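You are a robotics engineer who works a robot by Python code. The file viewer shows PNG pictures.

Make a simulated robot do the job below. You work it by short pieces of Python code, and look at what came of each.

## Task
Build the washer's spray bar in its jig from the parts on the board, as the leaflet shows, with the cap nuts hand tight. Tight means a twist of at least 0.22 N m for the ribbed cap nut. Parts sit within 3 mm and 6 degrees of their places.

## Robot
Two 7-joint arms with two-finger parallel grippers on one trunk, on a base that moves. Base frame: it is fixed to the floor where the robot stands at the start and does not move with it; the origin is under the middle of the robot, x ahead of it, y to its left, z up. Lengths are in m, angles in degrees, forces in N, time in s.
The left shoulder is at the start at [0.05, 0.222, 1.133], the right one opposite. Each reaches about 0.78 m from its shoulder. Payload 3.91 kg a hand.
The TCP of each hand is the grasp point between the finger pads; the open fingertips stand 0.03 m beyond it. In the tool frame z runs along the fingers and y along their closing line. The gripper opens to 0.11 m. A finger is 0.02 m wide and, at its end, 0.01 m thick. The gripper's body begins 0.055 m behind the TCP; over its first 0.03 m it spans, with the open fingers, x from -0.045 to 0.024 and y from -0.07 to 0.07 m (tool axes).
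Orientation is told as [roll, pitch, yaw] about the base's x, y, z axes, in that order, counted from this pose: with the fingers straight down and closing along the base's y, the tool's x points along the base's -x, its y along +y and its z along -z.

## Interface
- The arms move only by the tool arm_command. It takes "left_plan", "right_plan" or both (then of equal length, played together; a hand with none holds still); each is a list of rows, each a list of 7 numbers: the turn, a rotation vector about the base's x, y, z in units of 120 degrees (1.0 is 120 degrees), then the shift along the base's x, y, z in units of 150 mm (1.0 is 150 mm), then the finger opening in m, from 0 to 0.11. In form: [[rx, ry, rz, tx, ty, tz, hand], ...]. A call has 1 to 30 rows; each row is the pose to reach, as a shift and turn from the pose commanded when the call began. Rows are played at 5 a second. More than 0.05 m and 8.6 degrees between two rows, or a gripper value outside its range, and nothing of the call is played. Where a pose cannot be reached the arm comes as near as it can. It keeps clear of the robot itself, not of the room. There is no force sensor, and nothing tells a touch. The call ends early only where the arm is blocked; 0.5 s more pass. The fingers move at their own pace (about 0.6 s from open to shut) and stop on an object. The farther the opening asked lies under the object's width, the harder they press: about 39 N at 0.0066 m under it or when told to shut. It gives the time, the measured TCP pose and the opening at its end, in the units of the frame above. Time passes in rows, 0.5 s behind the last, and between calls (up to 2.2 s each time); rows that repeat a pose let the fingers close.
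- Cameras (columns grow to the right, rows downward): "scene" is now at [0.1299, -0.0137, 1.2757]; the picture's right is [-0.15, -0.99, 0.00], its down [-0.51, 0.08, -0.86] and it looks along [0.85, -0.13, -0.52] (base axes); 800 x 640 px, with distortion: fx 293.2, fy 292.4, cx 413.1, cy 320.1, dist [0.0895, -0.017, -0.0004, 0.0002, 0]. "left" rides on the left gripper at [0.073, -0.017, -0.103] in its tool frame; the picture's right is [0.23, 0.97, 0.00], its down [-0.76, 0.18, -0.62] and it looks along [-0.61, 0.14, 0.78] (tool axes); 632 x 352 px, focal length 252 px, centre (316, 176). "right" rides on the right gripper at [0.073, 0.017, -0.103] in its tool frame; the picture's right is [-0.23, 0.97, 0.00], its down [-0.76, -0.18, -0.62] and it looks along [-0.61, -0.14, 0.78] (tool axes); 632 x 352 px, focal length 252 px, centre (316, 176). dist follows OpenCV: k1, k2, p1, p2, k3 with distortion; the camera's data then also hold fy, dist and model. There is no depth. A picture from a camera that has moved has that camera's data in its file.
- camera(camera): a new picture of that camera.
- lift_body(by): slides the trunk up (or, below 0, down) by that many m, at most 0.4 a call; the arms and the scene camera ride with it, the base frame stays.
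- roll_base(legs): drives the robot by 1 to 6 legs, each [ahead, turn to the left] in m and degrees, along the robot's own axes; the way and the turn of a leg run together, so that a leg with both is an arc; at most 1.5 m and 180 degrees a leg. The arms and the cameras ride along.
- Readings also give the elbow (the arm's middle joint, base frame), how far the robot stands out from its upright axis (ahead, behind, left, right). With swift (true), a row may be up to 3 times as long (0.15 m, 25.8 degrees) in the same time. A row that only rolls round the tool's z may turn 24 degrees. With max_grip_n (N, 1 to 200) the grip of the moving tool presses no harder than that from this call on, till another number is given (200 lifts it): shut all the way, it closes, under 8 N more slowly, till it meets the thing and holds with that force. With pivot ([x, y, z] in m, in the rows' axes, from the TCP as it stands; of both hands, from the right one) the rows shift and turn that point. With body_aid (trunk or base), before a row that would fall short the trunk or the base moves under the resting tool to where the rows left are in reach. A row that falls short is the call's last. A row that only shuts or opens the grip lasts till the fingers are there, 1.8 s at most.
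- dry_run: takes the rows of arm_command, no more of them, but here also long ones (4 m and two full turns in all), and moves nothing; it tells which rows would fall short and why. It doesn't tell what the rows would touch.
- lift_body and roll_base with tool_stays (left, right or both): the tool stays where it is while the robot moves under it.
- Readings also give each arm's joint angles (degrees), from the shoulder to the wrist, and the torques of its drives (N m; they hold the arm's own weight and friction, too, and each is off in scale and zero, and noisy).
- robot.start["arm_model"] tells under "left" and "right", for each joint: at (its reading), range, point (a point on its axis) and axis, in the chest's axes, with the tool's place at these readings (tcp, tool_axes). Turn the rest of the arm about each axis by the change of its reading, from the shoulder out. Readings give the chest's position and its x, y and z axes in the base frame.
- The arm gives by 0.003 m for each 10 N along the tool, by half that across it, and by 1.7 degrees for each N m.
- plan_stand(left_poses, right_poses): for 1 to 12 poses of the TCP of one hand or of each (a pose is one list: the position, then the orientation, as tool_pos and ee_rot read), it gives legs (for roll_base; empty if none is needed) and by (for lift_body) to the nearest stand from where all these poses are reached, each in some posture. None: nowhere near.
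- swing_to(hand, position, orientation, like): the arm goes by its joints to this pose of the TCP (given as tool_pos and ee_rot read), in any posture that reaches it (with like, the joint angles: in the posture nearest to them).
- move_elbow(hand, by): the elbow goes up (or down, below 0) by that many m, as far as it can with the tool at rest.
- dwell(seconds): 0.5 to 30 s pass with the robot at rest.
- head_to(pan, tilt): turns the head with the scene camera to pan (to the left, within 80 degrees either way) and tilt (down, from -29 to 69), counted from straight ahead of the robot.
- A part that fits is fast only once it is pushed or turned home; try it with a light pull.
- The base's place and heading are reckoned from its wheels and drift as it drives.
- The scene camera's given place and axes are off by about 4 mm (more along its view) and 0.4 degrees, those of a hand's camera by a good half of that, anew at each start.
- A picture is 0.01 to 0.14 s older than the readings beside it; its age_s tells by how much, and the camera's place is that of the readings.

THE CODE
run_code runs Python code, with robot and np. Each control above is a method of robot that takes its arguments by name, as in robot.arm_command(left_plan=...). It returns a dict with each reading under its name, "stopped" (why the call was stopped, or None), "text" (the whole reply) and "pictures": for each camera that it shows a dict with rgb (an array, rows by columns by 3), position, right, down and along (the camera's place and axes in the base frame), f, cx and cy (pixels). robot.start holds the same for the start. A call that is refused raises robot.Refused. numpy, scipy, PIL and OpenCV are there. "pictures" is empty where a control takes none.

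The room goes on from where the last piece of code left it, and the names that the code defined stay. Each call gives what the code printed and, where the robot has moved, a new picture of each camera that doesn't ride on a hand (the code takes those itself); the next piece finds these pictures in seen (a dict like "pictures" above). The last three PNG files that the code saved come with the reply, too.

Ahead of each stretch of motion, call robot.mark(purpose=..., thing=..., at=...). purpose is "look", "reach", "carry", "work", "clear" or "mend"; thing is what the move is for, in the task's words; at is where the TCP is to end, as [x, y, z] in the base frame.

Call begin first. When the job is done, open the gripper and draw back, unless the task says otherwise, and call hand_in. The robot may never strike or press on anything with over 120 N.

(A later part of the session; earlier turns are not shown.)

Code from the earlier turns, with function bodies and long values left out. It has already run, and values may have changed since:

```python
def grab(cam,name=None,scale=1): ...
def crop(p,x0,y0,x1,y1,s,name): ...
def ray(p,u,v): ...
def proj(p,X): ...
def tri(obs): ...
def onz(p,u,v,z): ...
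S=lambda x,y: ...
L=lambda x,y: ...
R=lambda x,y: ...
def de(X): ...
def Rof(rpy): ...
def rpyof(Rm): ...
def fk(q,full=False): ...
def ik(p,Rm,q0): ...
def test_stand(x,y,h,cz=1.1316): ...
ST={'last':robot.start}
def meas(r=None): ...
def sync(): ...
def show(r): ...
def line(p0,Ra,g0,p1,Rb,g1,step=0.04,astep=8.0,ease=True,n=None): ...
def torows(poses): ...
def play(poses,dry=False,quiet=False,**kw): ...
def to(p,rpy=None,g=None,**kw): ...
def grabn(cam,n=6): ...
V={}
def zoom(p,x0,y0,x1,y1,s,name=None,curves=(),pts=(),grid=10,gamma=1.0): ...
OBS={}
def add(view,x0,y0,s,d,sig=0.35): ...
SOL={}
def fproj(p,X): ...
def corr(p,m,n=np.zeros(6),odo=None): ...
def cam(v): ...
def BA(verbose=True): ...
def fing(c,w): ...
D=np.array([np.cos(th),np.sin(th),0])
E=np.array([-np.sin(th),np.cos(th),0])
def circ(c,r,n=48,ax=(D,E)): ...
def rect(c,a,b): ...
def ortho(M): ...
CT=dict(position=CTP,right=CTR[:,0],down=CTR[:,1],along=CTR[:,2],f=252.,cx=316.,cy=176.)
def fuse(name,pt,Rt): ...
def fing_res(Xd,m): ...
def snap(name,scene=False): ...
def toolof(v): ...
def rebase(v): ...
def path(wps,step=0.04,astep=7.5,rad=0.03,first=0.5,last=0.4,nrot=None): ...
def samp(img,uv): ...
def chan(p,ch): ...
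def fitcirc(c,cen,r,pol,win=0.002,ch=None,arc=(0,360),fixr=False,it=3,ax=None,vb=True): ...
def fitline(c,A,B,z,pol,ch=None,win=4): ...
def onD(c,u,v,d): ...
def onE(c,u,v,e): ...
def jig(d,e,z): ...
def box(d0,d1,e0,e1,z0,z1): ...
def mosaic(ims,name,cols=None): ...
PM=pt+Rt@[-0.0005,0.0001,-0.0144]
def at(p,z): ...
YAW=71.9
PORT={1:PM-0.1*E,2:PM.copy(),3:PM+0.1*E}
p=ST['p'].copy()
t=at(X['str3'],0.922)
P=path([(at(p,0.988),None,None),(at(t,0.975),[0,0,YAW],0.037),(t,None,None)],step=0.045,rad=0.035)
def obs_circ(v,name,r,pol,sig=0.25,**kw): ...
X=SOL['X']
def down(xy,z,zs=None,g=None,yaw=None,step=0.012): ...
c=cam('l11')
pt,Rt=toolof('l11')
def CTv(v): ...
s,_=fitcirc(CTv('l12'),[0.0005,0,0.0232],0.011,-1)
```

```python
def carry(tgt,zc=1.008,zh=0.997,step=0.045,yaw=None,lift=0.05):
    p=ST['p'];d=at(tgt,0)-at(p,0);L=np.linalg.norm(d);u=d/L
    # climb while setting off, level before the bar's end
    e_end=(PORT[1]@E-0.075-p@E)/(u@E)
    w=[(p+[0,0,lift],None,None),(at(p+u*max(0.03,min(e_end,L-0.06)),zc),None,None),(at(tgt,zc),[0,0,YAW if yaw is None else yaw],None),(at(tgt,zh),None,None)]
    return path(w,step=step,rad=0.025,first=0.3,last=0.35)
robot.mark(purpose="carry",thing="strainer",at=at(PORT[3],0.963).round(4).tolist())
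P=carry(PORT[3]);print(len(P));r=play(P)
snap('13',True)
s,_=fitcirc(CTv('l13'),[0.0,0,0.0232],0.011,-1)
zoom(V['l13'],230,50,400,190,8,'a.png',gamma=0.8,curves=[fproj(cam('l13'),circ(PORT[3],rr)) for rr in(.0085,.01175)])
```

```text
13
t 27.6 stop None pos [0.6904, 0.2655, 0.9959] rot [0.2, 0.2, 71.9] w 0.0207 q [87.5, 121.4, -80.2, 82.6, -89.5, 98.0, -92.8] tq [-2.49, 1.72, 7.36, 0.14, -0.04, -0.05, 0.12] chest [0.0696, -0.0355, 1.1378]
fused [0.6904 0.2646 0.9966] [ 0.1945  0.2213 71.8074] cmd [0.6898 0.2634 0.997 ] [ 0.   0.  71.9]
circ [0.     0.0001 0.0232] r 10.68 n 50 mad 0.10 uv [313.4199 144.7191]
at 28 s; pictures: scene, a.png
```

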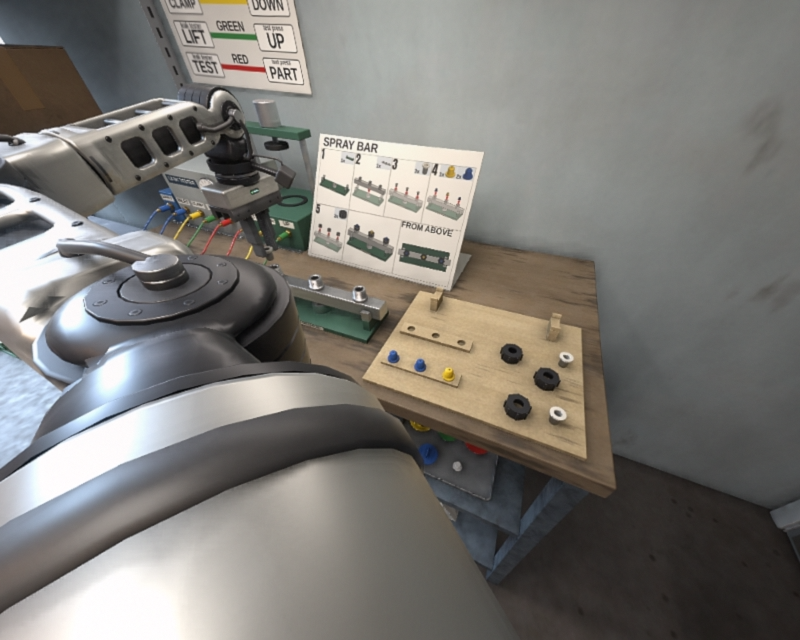

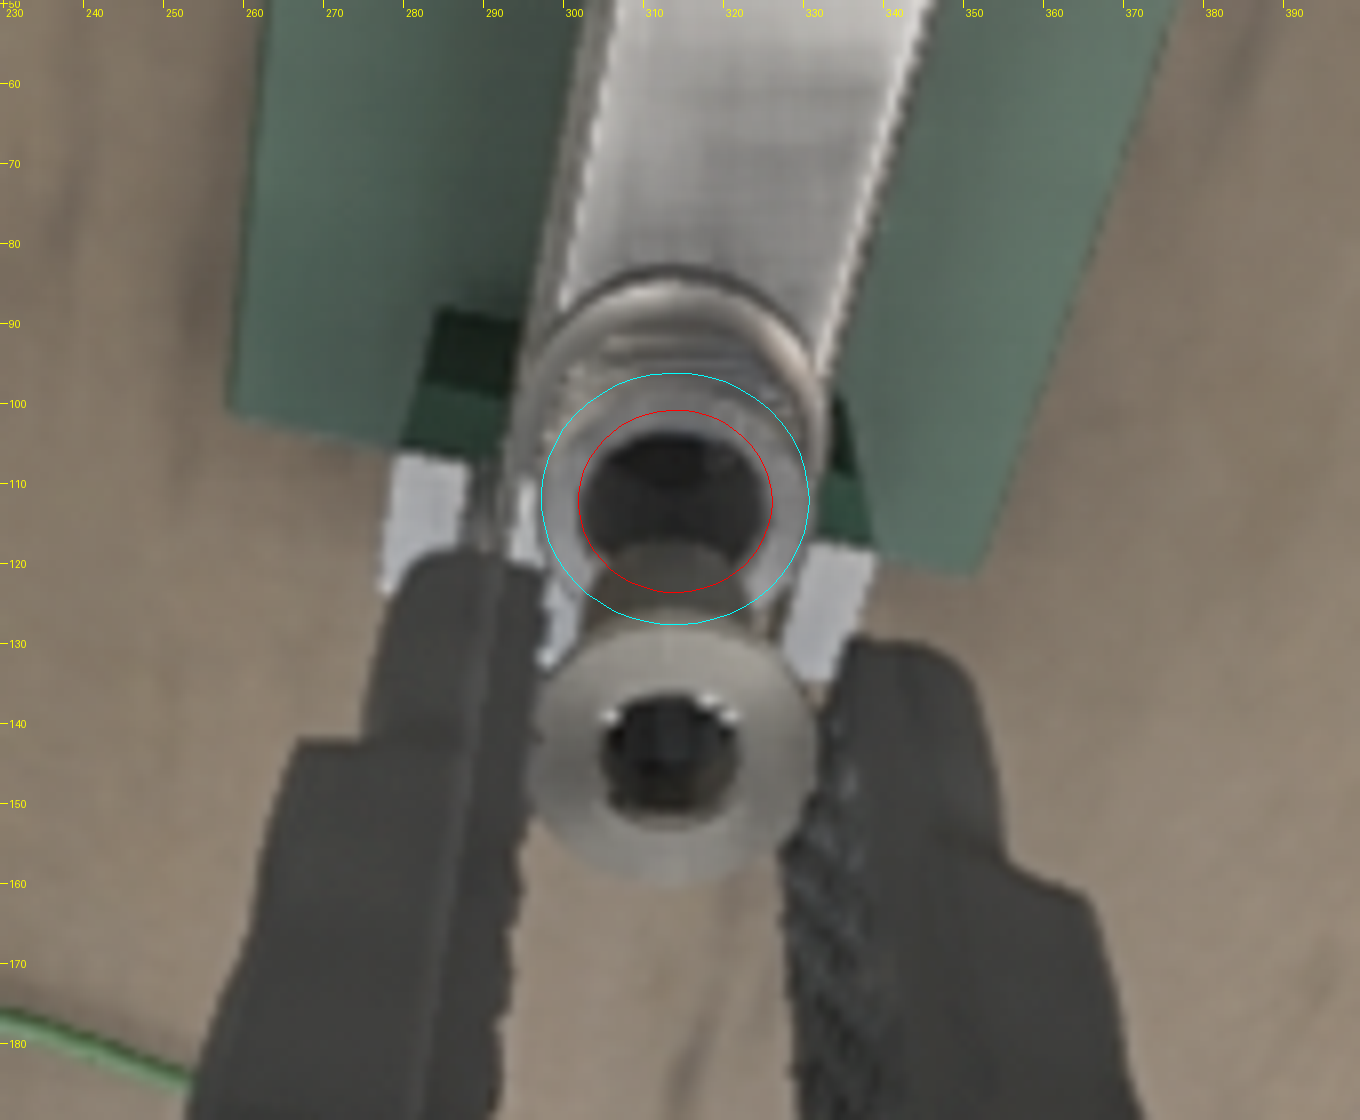

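```python
c=cam('l13')
a,_=fitcirc(c,PORT[3]+0.0015*E,0.0083,1,arc=(140,365));b,_=fitcirc(c,PORT[3]+0.0015*E,0.0083,1,arc=(140,365),fixr=True)
print('shift D,E',(b-PORT[3])@D,(b-PORT[3])@E)
for v in('l3','l4'): fitcirc(cam(v),X['pm'],0.0083,1)
def aim(v,tgt,inhand):
    """TCP xy that puts the in-hand point over tgt with the tool upright"""
    rebase(v);return tgt-Rof([0,0,YAW])@np.array([inhand[0],inhand[1],0])
t=aim('l13',b,s)
r=play(down(t,0.981))
snap('14')
zoom(V['l14'],230,50,400,190,8,'a.png',gamma=0.8,curves=[fproj(cam('l14'),circ(b,rr)) for rr in(.0083,.01175)])
```

```text
circ [0.6902 0.2651 0.932 ] r 8.56 n 72 mad 0.11 uv [313.6634 114.8831]
circ [0.69   0.2648 0.932 ] r 8.30 n 72 mad 0.22 uv [313.9493 114.3908]
shift D,E -0.000286487246641693 0.0013317947253902705
circ [ 0.6582 -0.192   0.928 ] r 8.28 n 72 mad 0.10 uv [282.7319  84.3268]
circ [ 0.6582 -0.1918  0.928 ] r 8.42 n 72 mad 0.05 uv [318.2397 135.489 ]
t 28.6 stop None pos [0.6898, 0.2649, 0.9802] rot [-0.3, 0.1, 71.9] w 0.0207 q [88.0, 122.2, -83.3, 83.9, -89.5, 94.8, -92.4] tq [-1.1, 1.42, 6.98, -0.47, 0.02, -0.08, 0.12] chest [0.0696, -0.0355, 1.1378]
fused [0.6895 0.2643 0.9805] [-0.2895  0.05   71.8463] cmd [0.69   0.2648 0.981 ] [ 0.   0.  71.9]
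at 29 s; pictures: scene, a.png
```

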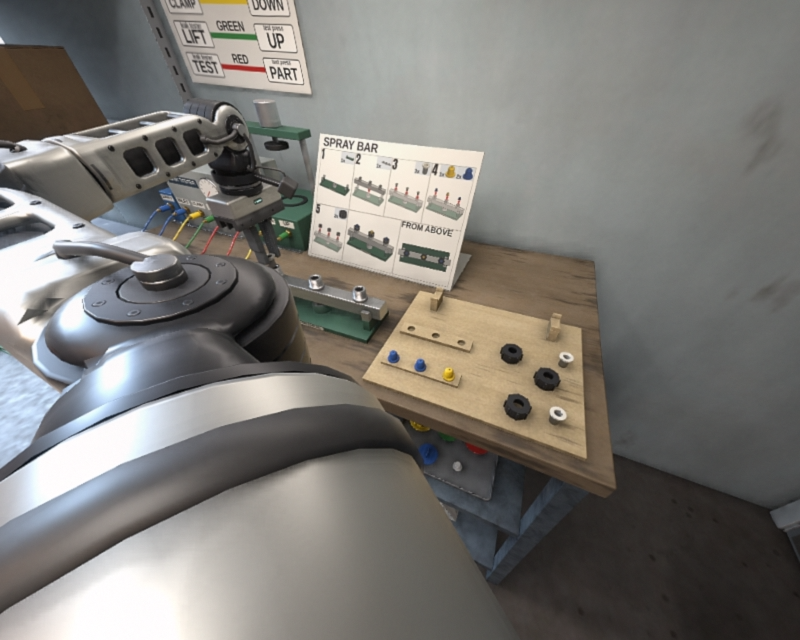

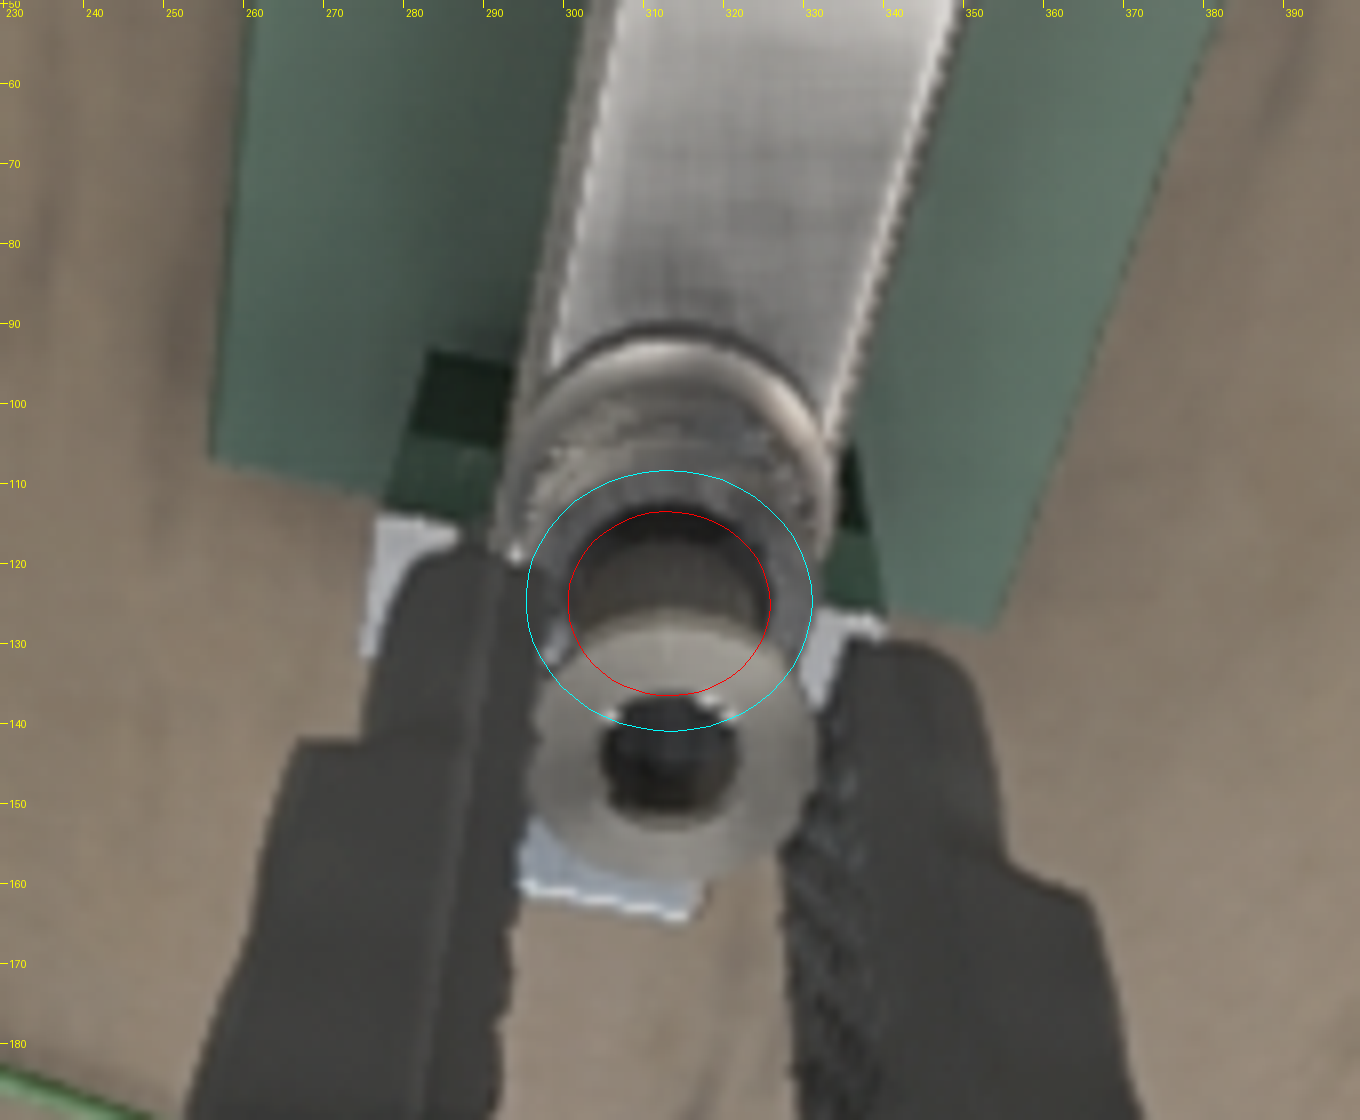

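```python
c=cam('l14');b2,_=fitcirc(c,b,0.0085,1,arc=(170,335),fixr=True,win=.0015);pt,Rt=toolof('l14');print('port in tool',Rt.T@(b2-pt))
p=ST['p']
r=play([(at(p,z),ST['R'],0.0) for z in(0.976,0.969,0.9632)])
snap('15')
s2,_=fitcirc(CTv('l15'),[0.0,0,0.0232],0.011,-1)
zoom(V['l15'],230,50,400,190,8,'a.png',gamma=0.8,curves=[fproj(cam('l15'),circ(b,rr)) for rr in(.0083,.01175)])
```

```text
circ [0.69  0.264 0.932] r 8.50 n 72 mad 0.09 uv [313.087  124.3559]
port in tool [ 0.0001 -0.0003  0.0485]
t 29.6 stop None pos [0.6885, 0.2642, 0.9652] rot [-0.4, -0.1, 71.9] w 0.0207 q [88.3, 122.4, -86.6, 84.1, -89.3, 91.7, -92.4] tq [-1.98, 0.45, 6.17, -0.32, 0.1, 0.04, 0.1] chest [0.0692, -0.0356, 1.1379]
fused [0.6896 0.2641 0.9646] [-0.3943 -0.0557 71.8369] cmd [0.69   0.2648 0.9632] [ 0.   0.  71.9]
circ [0.0001 0.0001 0.0232] r 10.73 n 52 mad 0.19 uv [313.5292 144.5889]
at 30 s; pictures: scene, a.png
```

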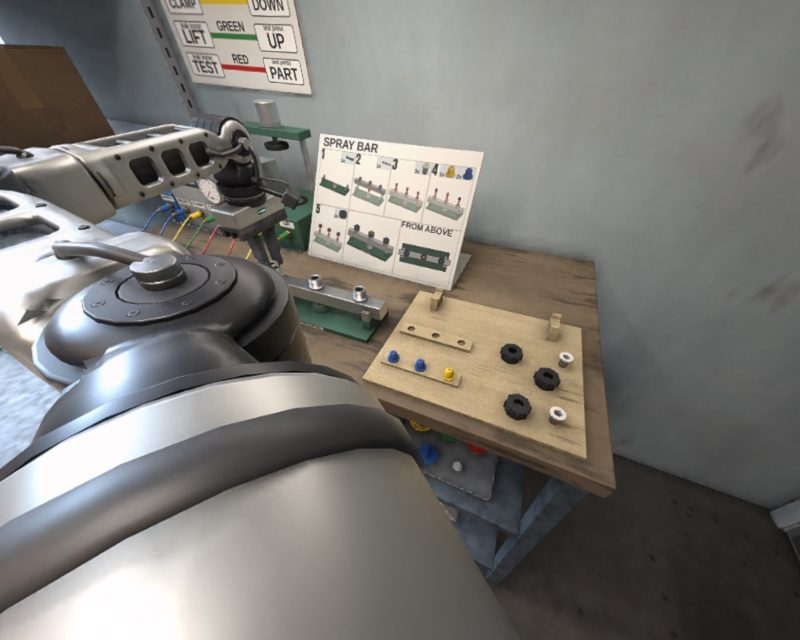

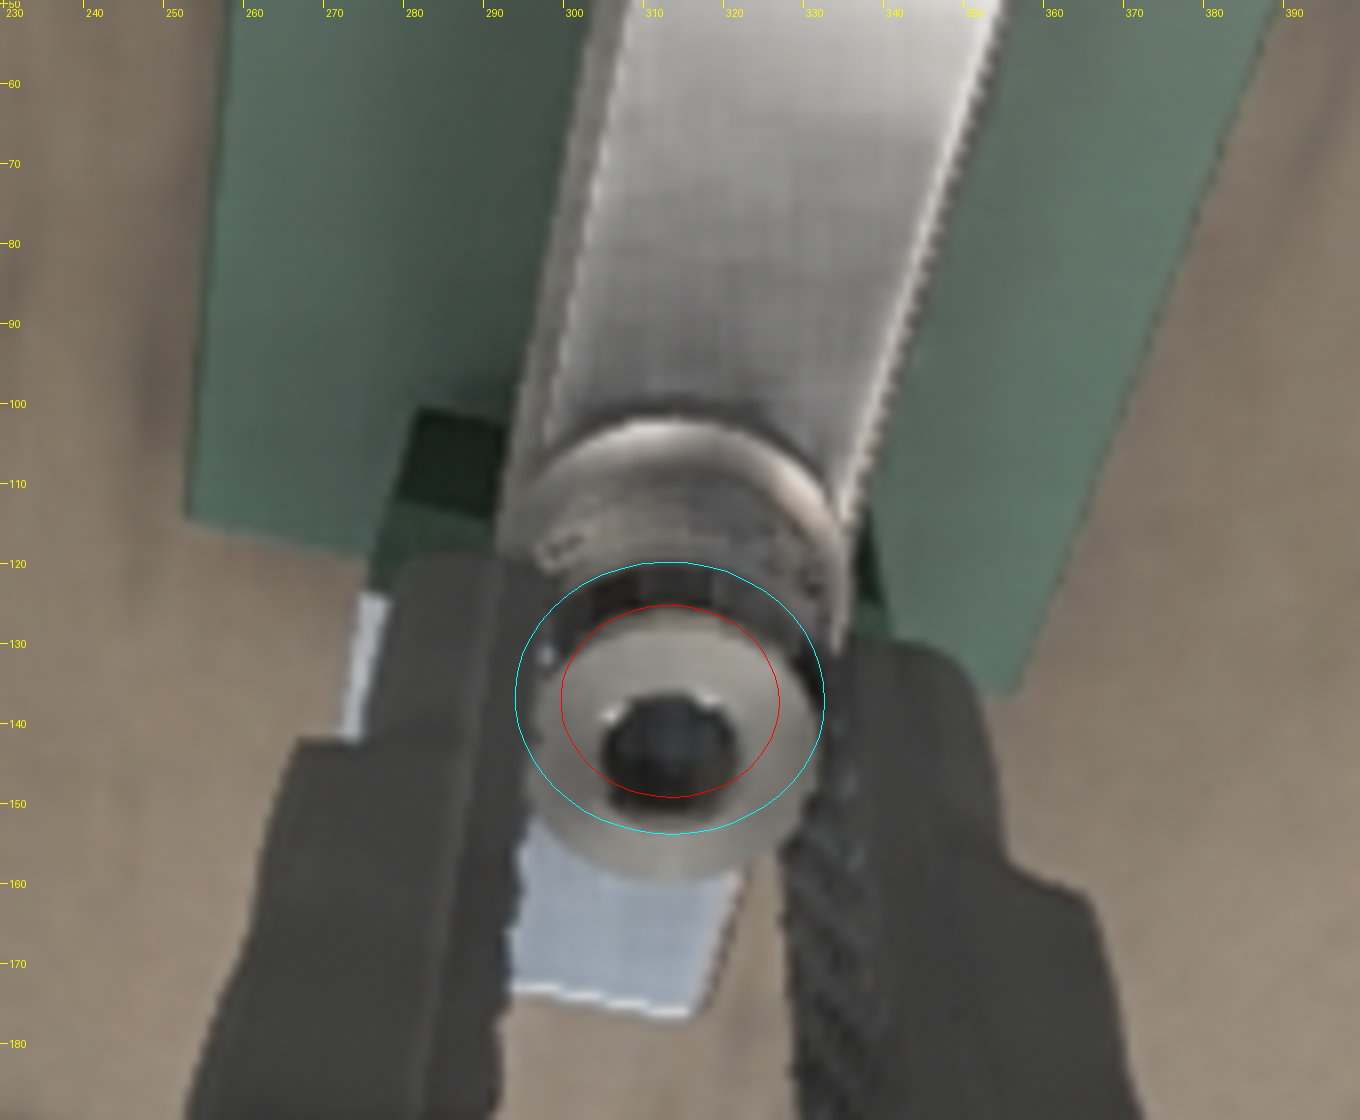

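```python
robot.mark(purpose="clear",thing="strainer",at=at(PORT[3],0.99).round(4).tolist())
r=play([(ST['p'],ST['R'],0.037)])
snap('16',True)
c=cam('l16')
for z in(0.934,0.936): s2,_=fitcirc(c,at(b2,z),0.011,-1)
zoom(V['l16'],230,50,400,190,8,'a.png',gamma=0.8,curves=[fproj(c,circ(b2,.01175)),fproj(c,circ(at(b2,.934),.011))])
```

```text
t 30.1 stop None pos [0.6901, 0.2647, 0.9627] rot [0.2, 0.2, 72.0] w 0.0375 q [88.2, 122.0, -86.7, 83.6, -89.1, 91.9, -92.5] tq [-1.65, 1.37, 7.24, -0.28, -0.07, 0.01, 0.16] chest [0.0695, -0.0355, 1.1378]
fused [0.6903 0.2636 0.9624] [ 0.1269  0.1797 71.9055] cmd [0.69   0.2648 0.9632] [ 0.   0.  71.9]
circ [0.6902 0.2641 0.934 ] r 11.03 n 49 mad 0.12 uv [313.4175 141.0638]
circ [0.6901 0.2629 0.936 ] r 10.86 n 49 mad 0.11 uv [313.4181 141.0613]
at 30 s; pictures: scene, a.png
```

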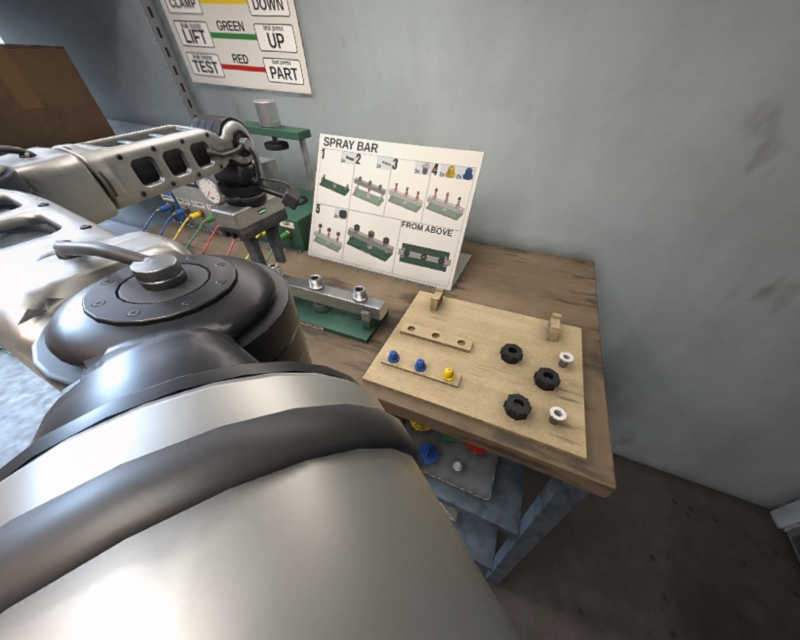

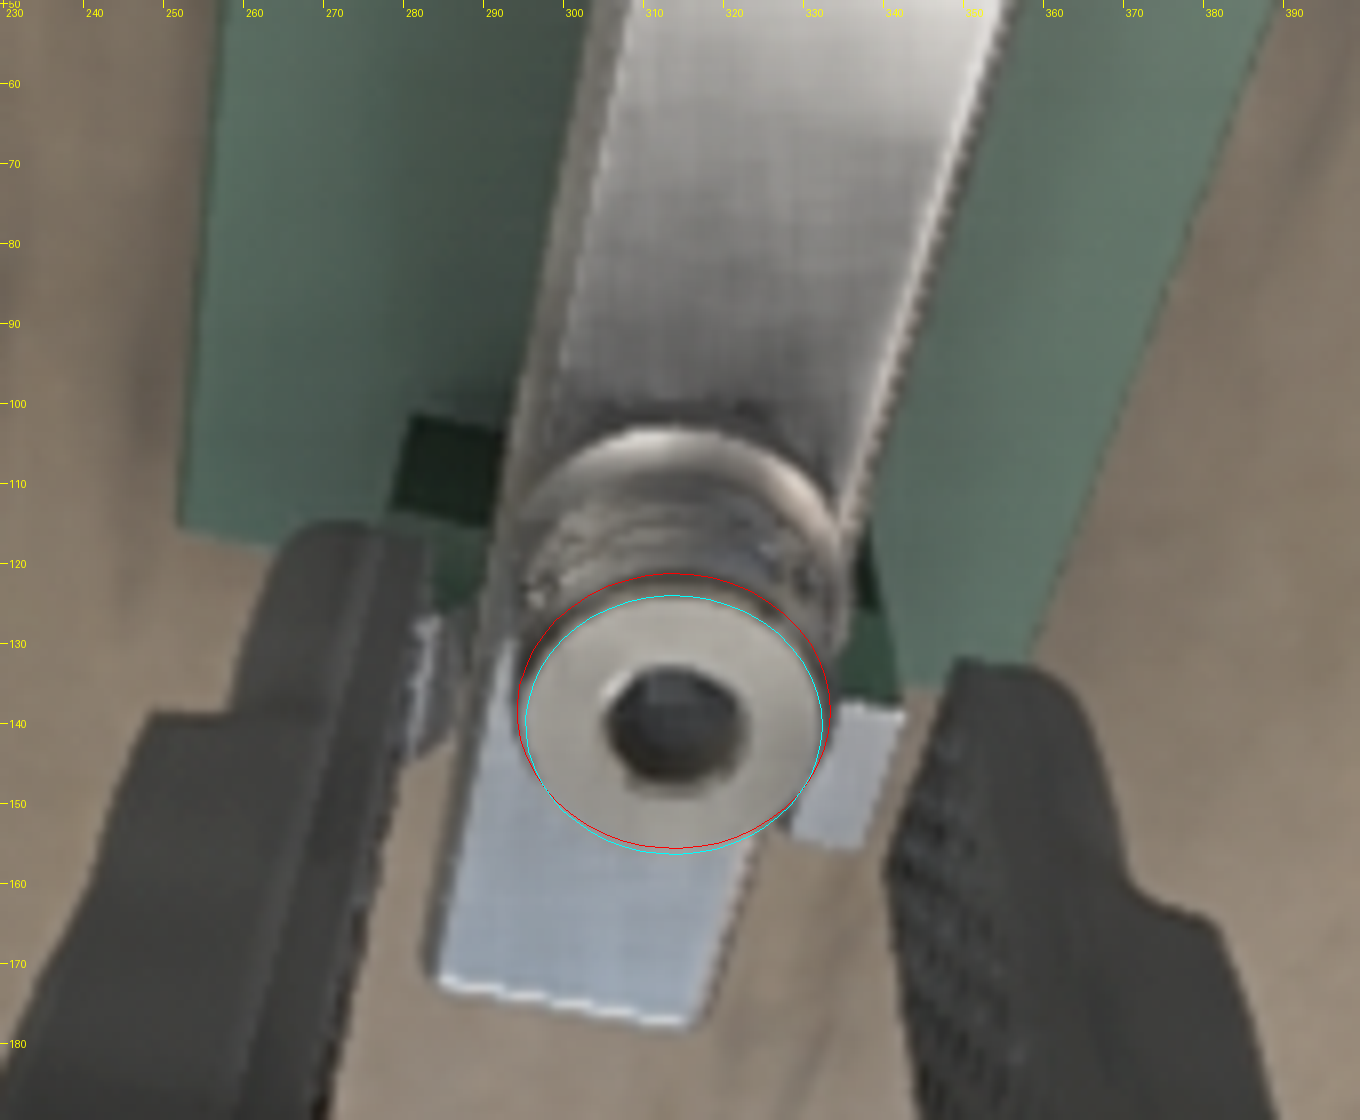

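```python
PORT[3]=b2.copy()
def fetch(tgt,zh,g,zc=0.992,yaw=None,step=0.045):
    p=ST['p'];d=at(tgt,0)-at(p,0);L=np.linalg.norm(d);u=d/L
    e_end=(PORT[1]@E-0.06-p@E)/(u@E)
    w=[(at(p,zc),None,None),(at(p+u*min(e_end,L-0.05),zc),None,None),(at(tgt,zh+0.03),[0,0,YAW if yaw is None else yaw],g),(at(tgt,zh),None,None)]
    return path(w,step=step,rad=0.025,first=0.35,last=0.35)
robot.mark(purpose="reach",thing="strainer",at=at(X['str2'],0.897).round(4).tolist())
P=fetch(X['str2'],0.922,0.037);print(len(P));r=play(P)
snap('17',True)
zoom(V['l17'],140,0,540,240,4,'a.png',gamma=0.8,grid=20,pts=[fproj(cam('l17'),X[k])[0] for k in X])
```

```text
16
t 33.8 stop None pos [0.5375, -0.3043, 0.9217] rot [0.0, -0.1, 71.9] w 0.0375 q [82.5, 43.9, -83.2, 89.8, -95.4, 91.6, -8.6] tq [8.69, 0.92, 7.43, 0.51, -0.03, -0.02, 0.16] chest [0.0687, -0.0367, 1.133]
fused [ 0.5379 -0.3039  0.9221] [ 0.0296 -0.0998 71.8603] cmd [ 0.5392 -0.3028  0.922 ] [ 0.   0.  71.9]
at 34 s; pictures: scene, a.png
```

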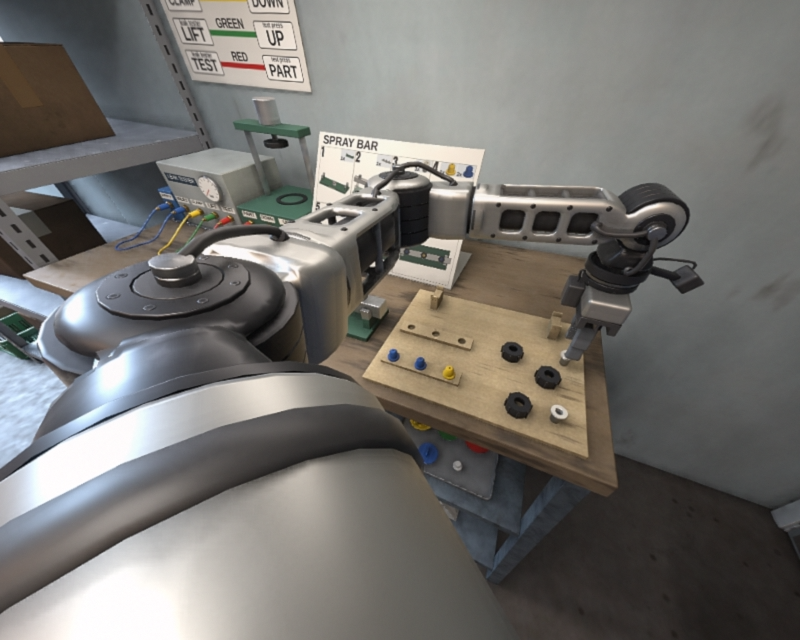

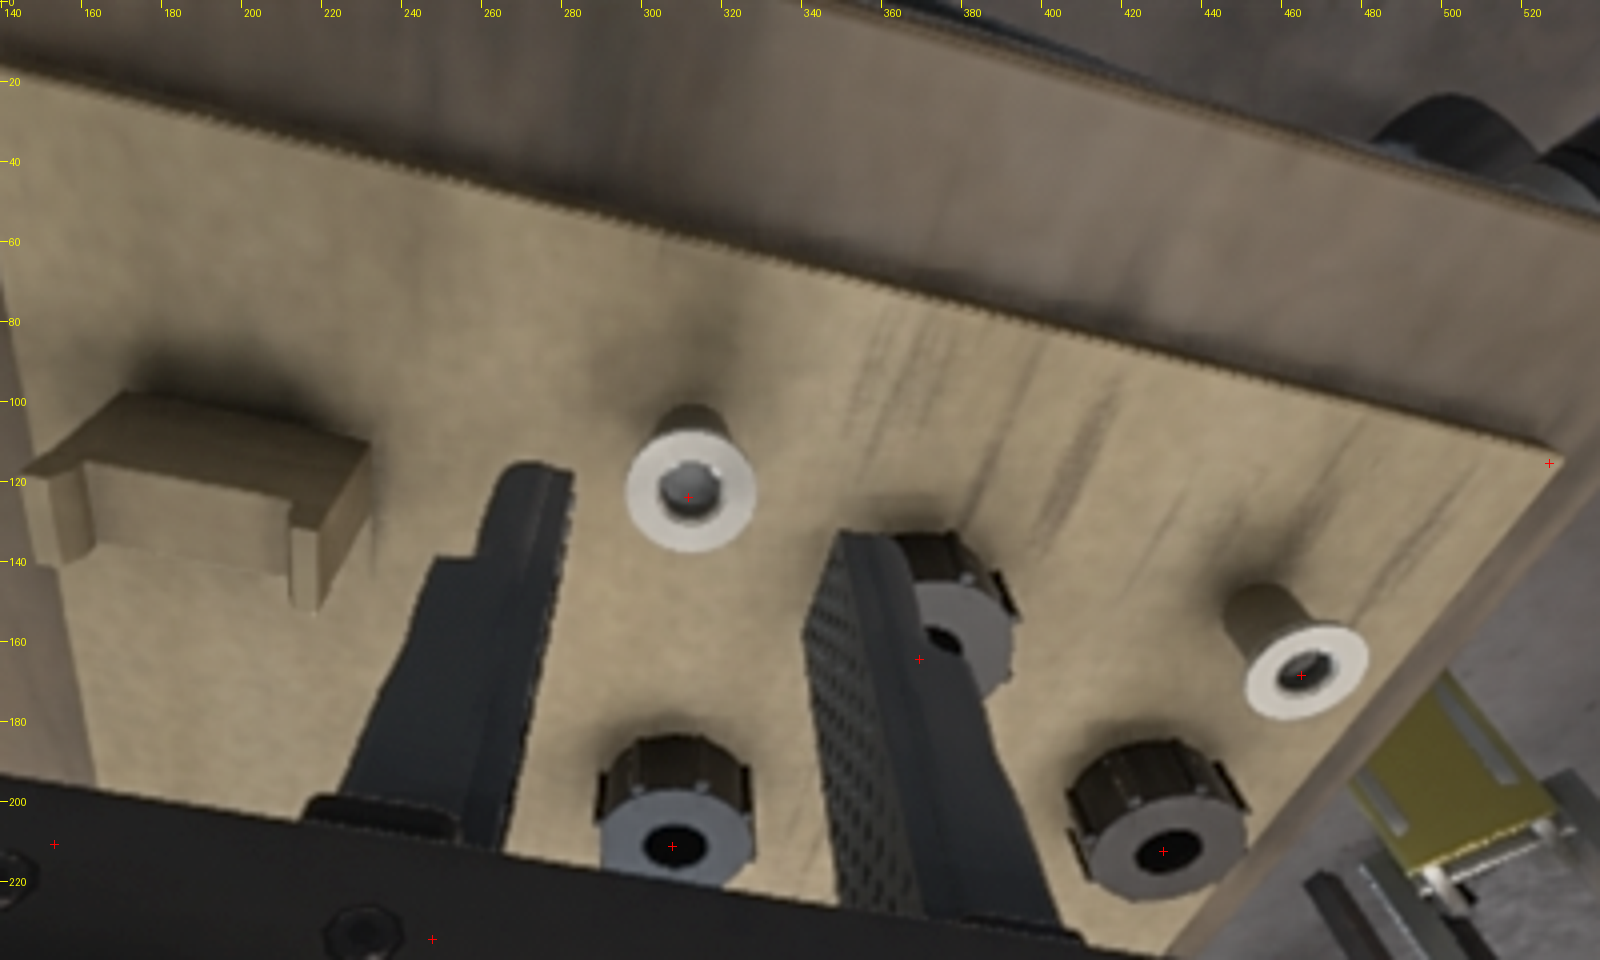

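```python
obs_circ('l17','str2',0.011,-1);obs_circ('l17','str1',0.011,-1);obs_circ('l17','nut3',0.0075,1);obs_circ('l17','nut1',0.0075,1)
BA(verbose=['str2','str1','nut1','nut3']);X=SOL['X']
rebase('l17')
r=play(down(X['str2'],0.8972))
snap('18')
c=cam('l18');s,_=fitcirc(c,X['str2'],0.011,-1);pt,Rt=toolof('l18');o=Rt.T@(s-pt);print('in tool',o)
if abs(o[1])<0.001 and abs(o[0])<0.002:
    r=play([(ST['p'],ST['R'],0.0)],max_grip_n=15)
    snap('19');s,_=fitcirc(CTv('l19'),[o[0],0,o[2]],0.011,-1)
    mosaic([zoom(V[v],250,80,390,200,5.5,gamma=0.8) for v in('l18','l19')],'a.png')
```

```text
circ [ 0.5388 -0.3034  0.8706] r 10.93 n 71 mad 0.06 uv [312.2628 123.1062]
circ [ 0.4257 -0.2563  0.8706] r 10.95 n 72 mad 0.06 uv [466.0728 168.0814]
circ [ 0.5505 -0.2154  0.8666] r 7.29 n 72 mad 0.06 uv [308.3944 211.2685]
circ [ 0.4396 -0.2042  0.8666] r 7.36 n 72 mad 0.10 uv [431.7287 212.5623]
cost 75.76622329305815 n 211
s [-1.5067  1.0974 -0.3291] [ 0.326   0.1652 -0.2042] sd [1.5873 1.6642 1.3048]
l [ 1.6488 -1.2051 -0.226 ] [ 0.2387  0.1648 -0.0237] sd [0.3227 0.4908 1.4362]
r [1.2932 0.3421 0.5975] [-0.1344  0.0314  0.125 ] sd [1.2684 1.4535 1.7022]
odo [-1.0407 -0.1964] 1.158978269723418
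nut1 [ 0.4405 -0.2044  0.8665] [0.5 0.8 1.3] {'s0': [0.1, 0.4], 's3': [-0.1, 0.2], 'l3': [0.7, 0.5], 'l0': [-0.1, 1.0], 'r0': [-0.1, 0.1], 'l10': [0.0, -0.0], 'l17': [-0.1, -0.0]}
nut3 [ 0.5509 -0.2157  0.8665] [0.3 0.8 1.3] {'s0': [-0.2, -0.1], 's3': [0.0, -0.1], 'l3': [0.0, -0.1], 'l0': [0.2, -0.0], 'r0': [0.3, 0.0], 'l4': [-0.2, -0.2], 'l5': [0.1, 0.0], 'l10': [-0.0, 0.0], 'l17': [0.1, -0.1]}
str1 [ 0.4262 -0.256   0.8703] [0.5 0.8 1.3] {'s0': [-0.1, -0.1], 's3': [-0.1, -0.0], 'r0': [-0.3, -0.1], 'l17': [0.0, 0.0]}
str2 [ 0.5392 -0.3032  0.8702] [0.4 0.8 1.3] {'s0': [-0.1, -0.3], 's3': [-0.0, -0.2], 'l0': [-0.0, -0.4], 'r0': [-0.2, -0.0], 'l17': [0.0, 0.0]}
t 34.9 stop None pos [0.5387, -0.3039, 0.8975] rot [0.0, 0.0, 71.9] w 0.0375 q [80.0, 43.7, -84.1, 89.0, -97.2, 88.9, -9.1] tq [8.13, 1.14, 7.33, 0.94, -0.05, -0.03, 0.12] chest [0.0687, -0.0368, 1.133]
fused [ 0.5394 -0.3034  0.8973] [ 0.0013 -0.0429 71.8213] cmd [ 0.5392 -0.3032  0.8972] [ 0.   0.  71.9]
circ [ 0.5392 -0.3025  0.8702] r 10.87 n 60 mad 0.07 uv [313.732  142.5905]
in tool [-0.0008  0.0004  0.0271]
t 36.1 stop None pos [0.5386, -0.3039, 0.8974] rot [0.0, 0.0, 71.9] w 0.0209 q [80.0, 43.7, -84.1, 89.0, -97.2, 88.9, -9.1] tq [7.78, 1.32, 7.13, 0.13, -0.05, 0.05, 0.14] chest [0.0687, -0.0368, 1.133]
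fused [ 0.5392 -0.3034  0.8973] [-0.003  -0.0418 71.8131] cmd [ 0.5392 -0.3032  0.8972] [ 0.   0.  71.9]
circ [-0.0011  0.0002  0.0271] r 10.90 n 66 mad 0.09 uv [313.1863 142.9533]
at 36 s; pictures: scene, a.png
```

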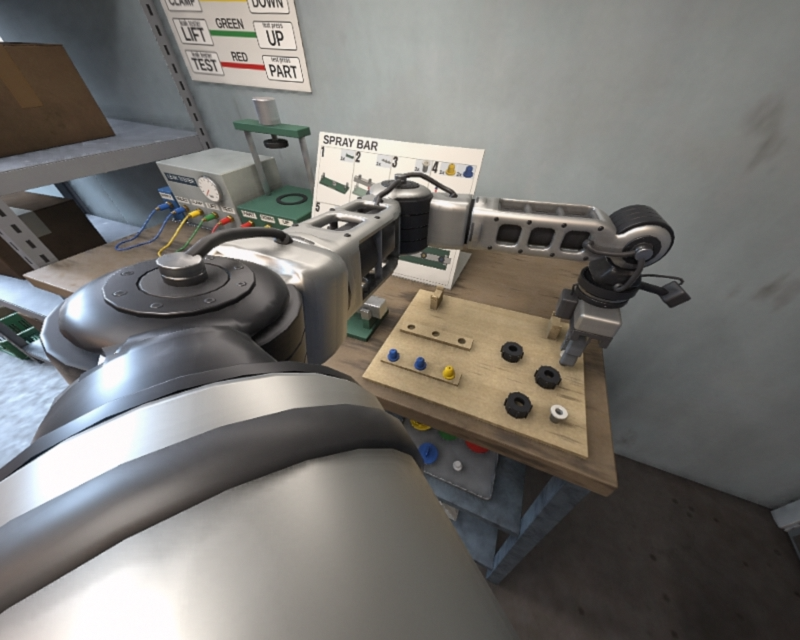

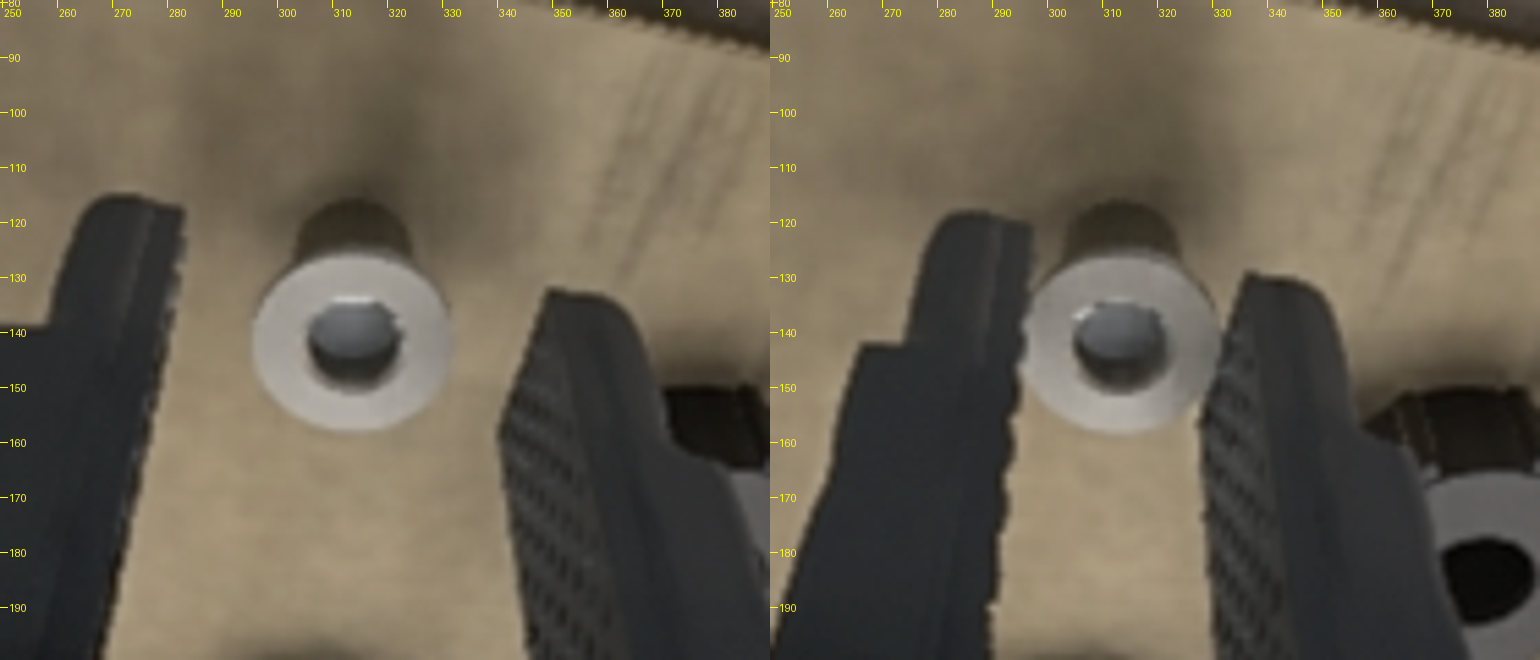

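```python
robot.mark(purpose="carry",thing="strainer",at=at(PORT[2],0.965).round(4).tolist())
P=carry(PORT[2]-0.001*E,zc=1.01,zh=0.992);print(len(P));r=play(P)
snap('20',True)
s,_=fitcirc(CTv('l20'),[-0.001,0,0.0271],0.011,-1)
c=cam('l20');a,_=fitcirc(c,PORT[2],0.0085,1,arc=(150,355));b,_=fitcirc(c,a,0.0085,1,arc=(150,355),fixr=True)
print('shift D,E',(b-PORT[2])@D,(b-PORT[2])@E)
zoom(V['l20'],230,50,400,220,7,'a.png',gamma=0.8,curves=[fproj(c,circ(b,rr)) for rr in(.0085,.01175)])
```

```text
14
t 39.4 stop None pos [0.6584, 0.167, 0.9912] rot [-0.1, -0.2, 71.7] w 0.0208 q [86.2, 120.4, -79.5, 101.9, -86.7, 96.8, -72.3] tq [-0.62, 1.69, 7.18, -0.31, -0.02, 0.04, 0.15] chest [0.0673, -0.0357, 1.134]
fused [0.6585 0.167  0.9912] [-0.0637 -0.1448 71.7092] cmd [0.6583 0.1675 0.992 ] [ 0.   0.  71.9]
circ [-0.0011  0.0003  0.0271] r 10.84 n 59 mad 0.11 uv [313.3789 142.9434]
circ [0.6587 0.1691 0.932 ] r 8.52 n 72 mad 0.12 uv [313.6682 120.0348]
circ [0.6587 0.169  0.932 ] r 8.50 n 72 mad 0.12 uv [313.6692 119.9999]
shift D,E -7.178485082652118e-05 0.0006162893156605181
at 39 s; pictures: scene, a.png
```

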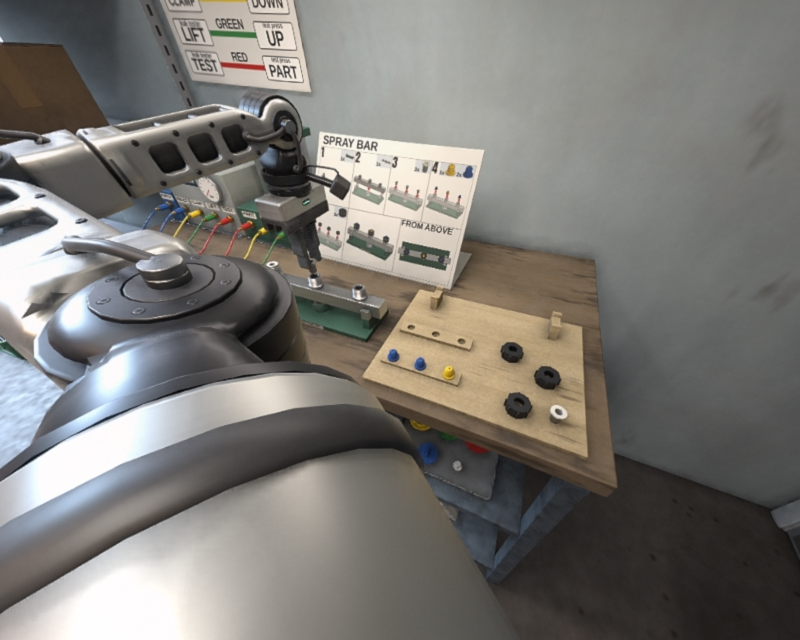

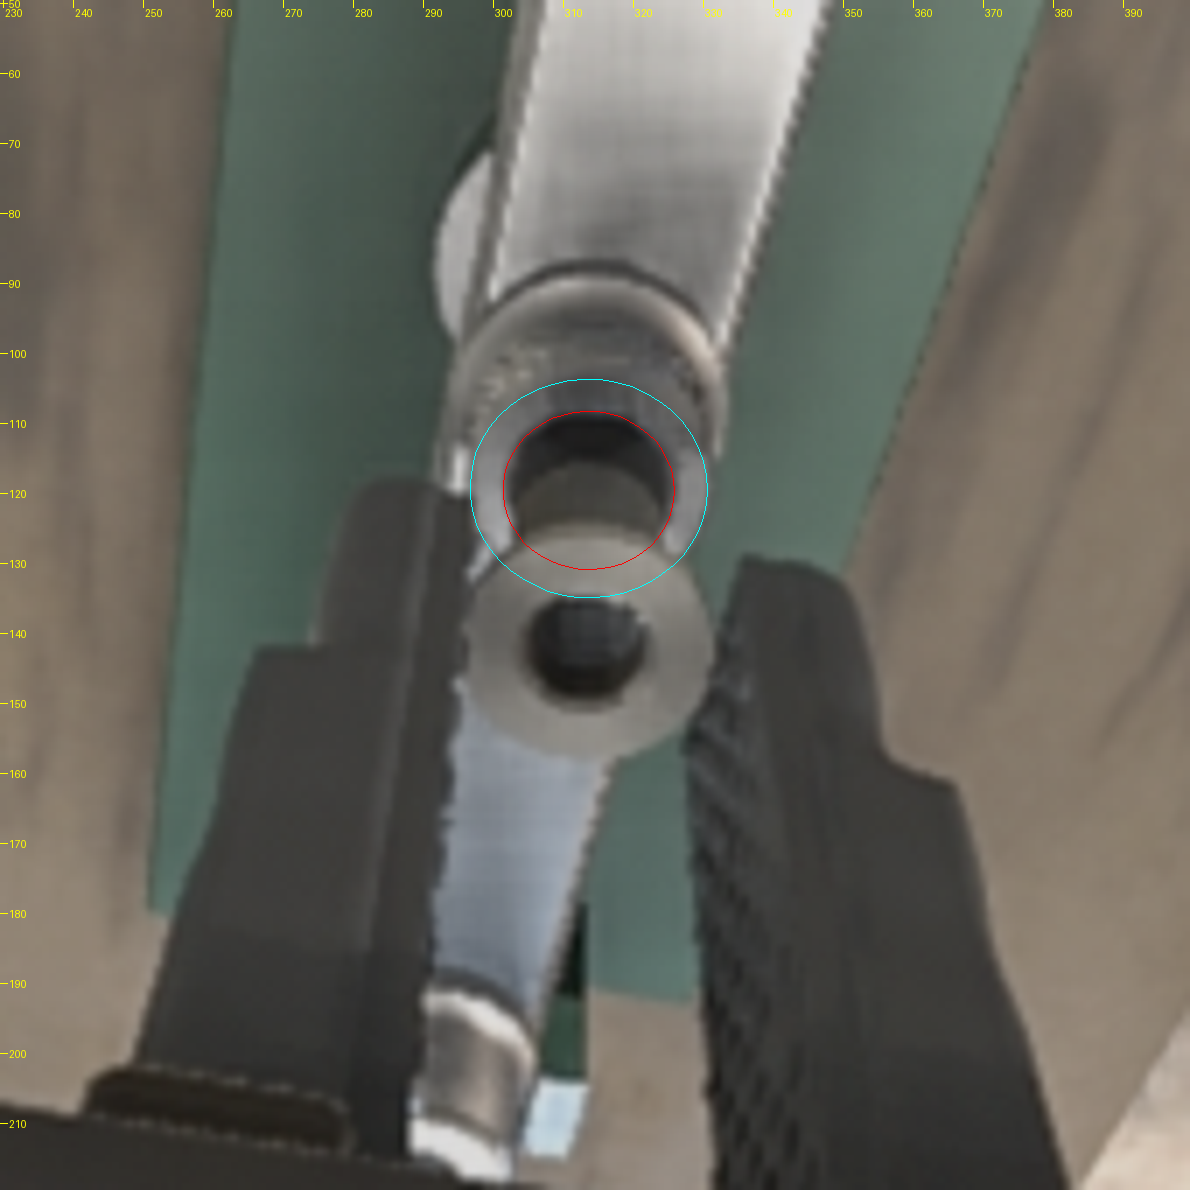

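```python
PORT[2]=(PORT[2]+2*b)/3
t=aim('l20',b,s)
r=play(down(t,0.9648,step=0.009))
snap('21')
s2,_=fitcirc(CTv('l21'),s,0.011,-1)
ims=[zoom(V['l21'],250,80,390,200,5.5,gamma=0.8)]
if abs(V['l21']['tool'][0][2]-0.9648)<0.002 and np.linalg.norm(s2-s)<0.0007:
    robot.mark(purpose="clear",thing="strainer",at=at(PORT[2],0.99).round(4).tolist())
    r=play([(ST['p'],ST['R'],0.037)])
    snap('22');c=cam('l22');fitcirc(c,at(b,0.934),0.011,-1)
    ims.append(zoom(V['l22'],250,80,390,200,5.5,gamma=0.8,curves=[fproj(c,circ(b,.01175)),fproj(c,circ(at(b,.934),.011))]))
mosaic(ims,'a.png')
```

```text
t 40.4 stop None pos [0.6591, 0.1696, 0.9654] rot [0.0, -0.1, 72.3] w 0.0208 q [85.6, 120.9, -84.1, 102.3, -87.4, 91.7, -72.1] tq [-1.03, 2.0, 7.42, -0.32, -0.09, -0.04, 0.07] chest [0.0674, -0.0358, 1.134]
fused [0.6595 0.1691 0.9658] [-0.0065 -0.1343 72.2807] cmd [0.6586 0.1679 0.9648] [ 0.   0.  71.9]
circ [-0.0009  0.0003  0.0271] r 10.90 n 55 mad 0.15 uv [313.4137 142.7131]
t 41.0 stop None pos [0.659, 0.1697, 0.9655] rot [0.0, -0.1, 72.3] w 0.037 q [85.6, 120.9, -84.1, 102.3, -87.4, 91.7, -72.1] tq [-0.25, 1.48, 7.16, -0.54, 0.03, 0.07, 0.1] chest [0.0674, -0.0358, 1.134]
fused [0.6594 0.1692 0.9658] [-0.0137 -0.1428 72.2823] cmd [0.6586 0.1679 0.9648] [ 0.   0.  71.9]
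circ [0.6594 0.1705 0.934 ] r 10.98 n 50 mad 0.07 uv [313.5983 139.055 ]
at 41 s; pictures: scene, a.png
```

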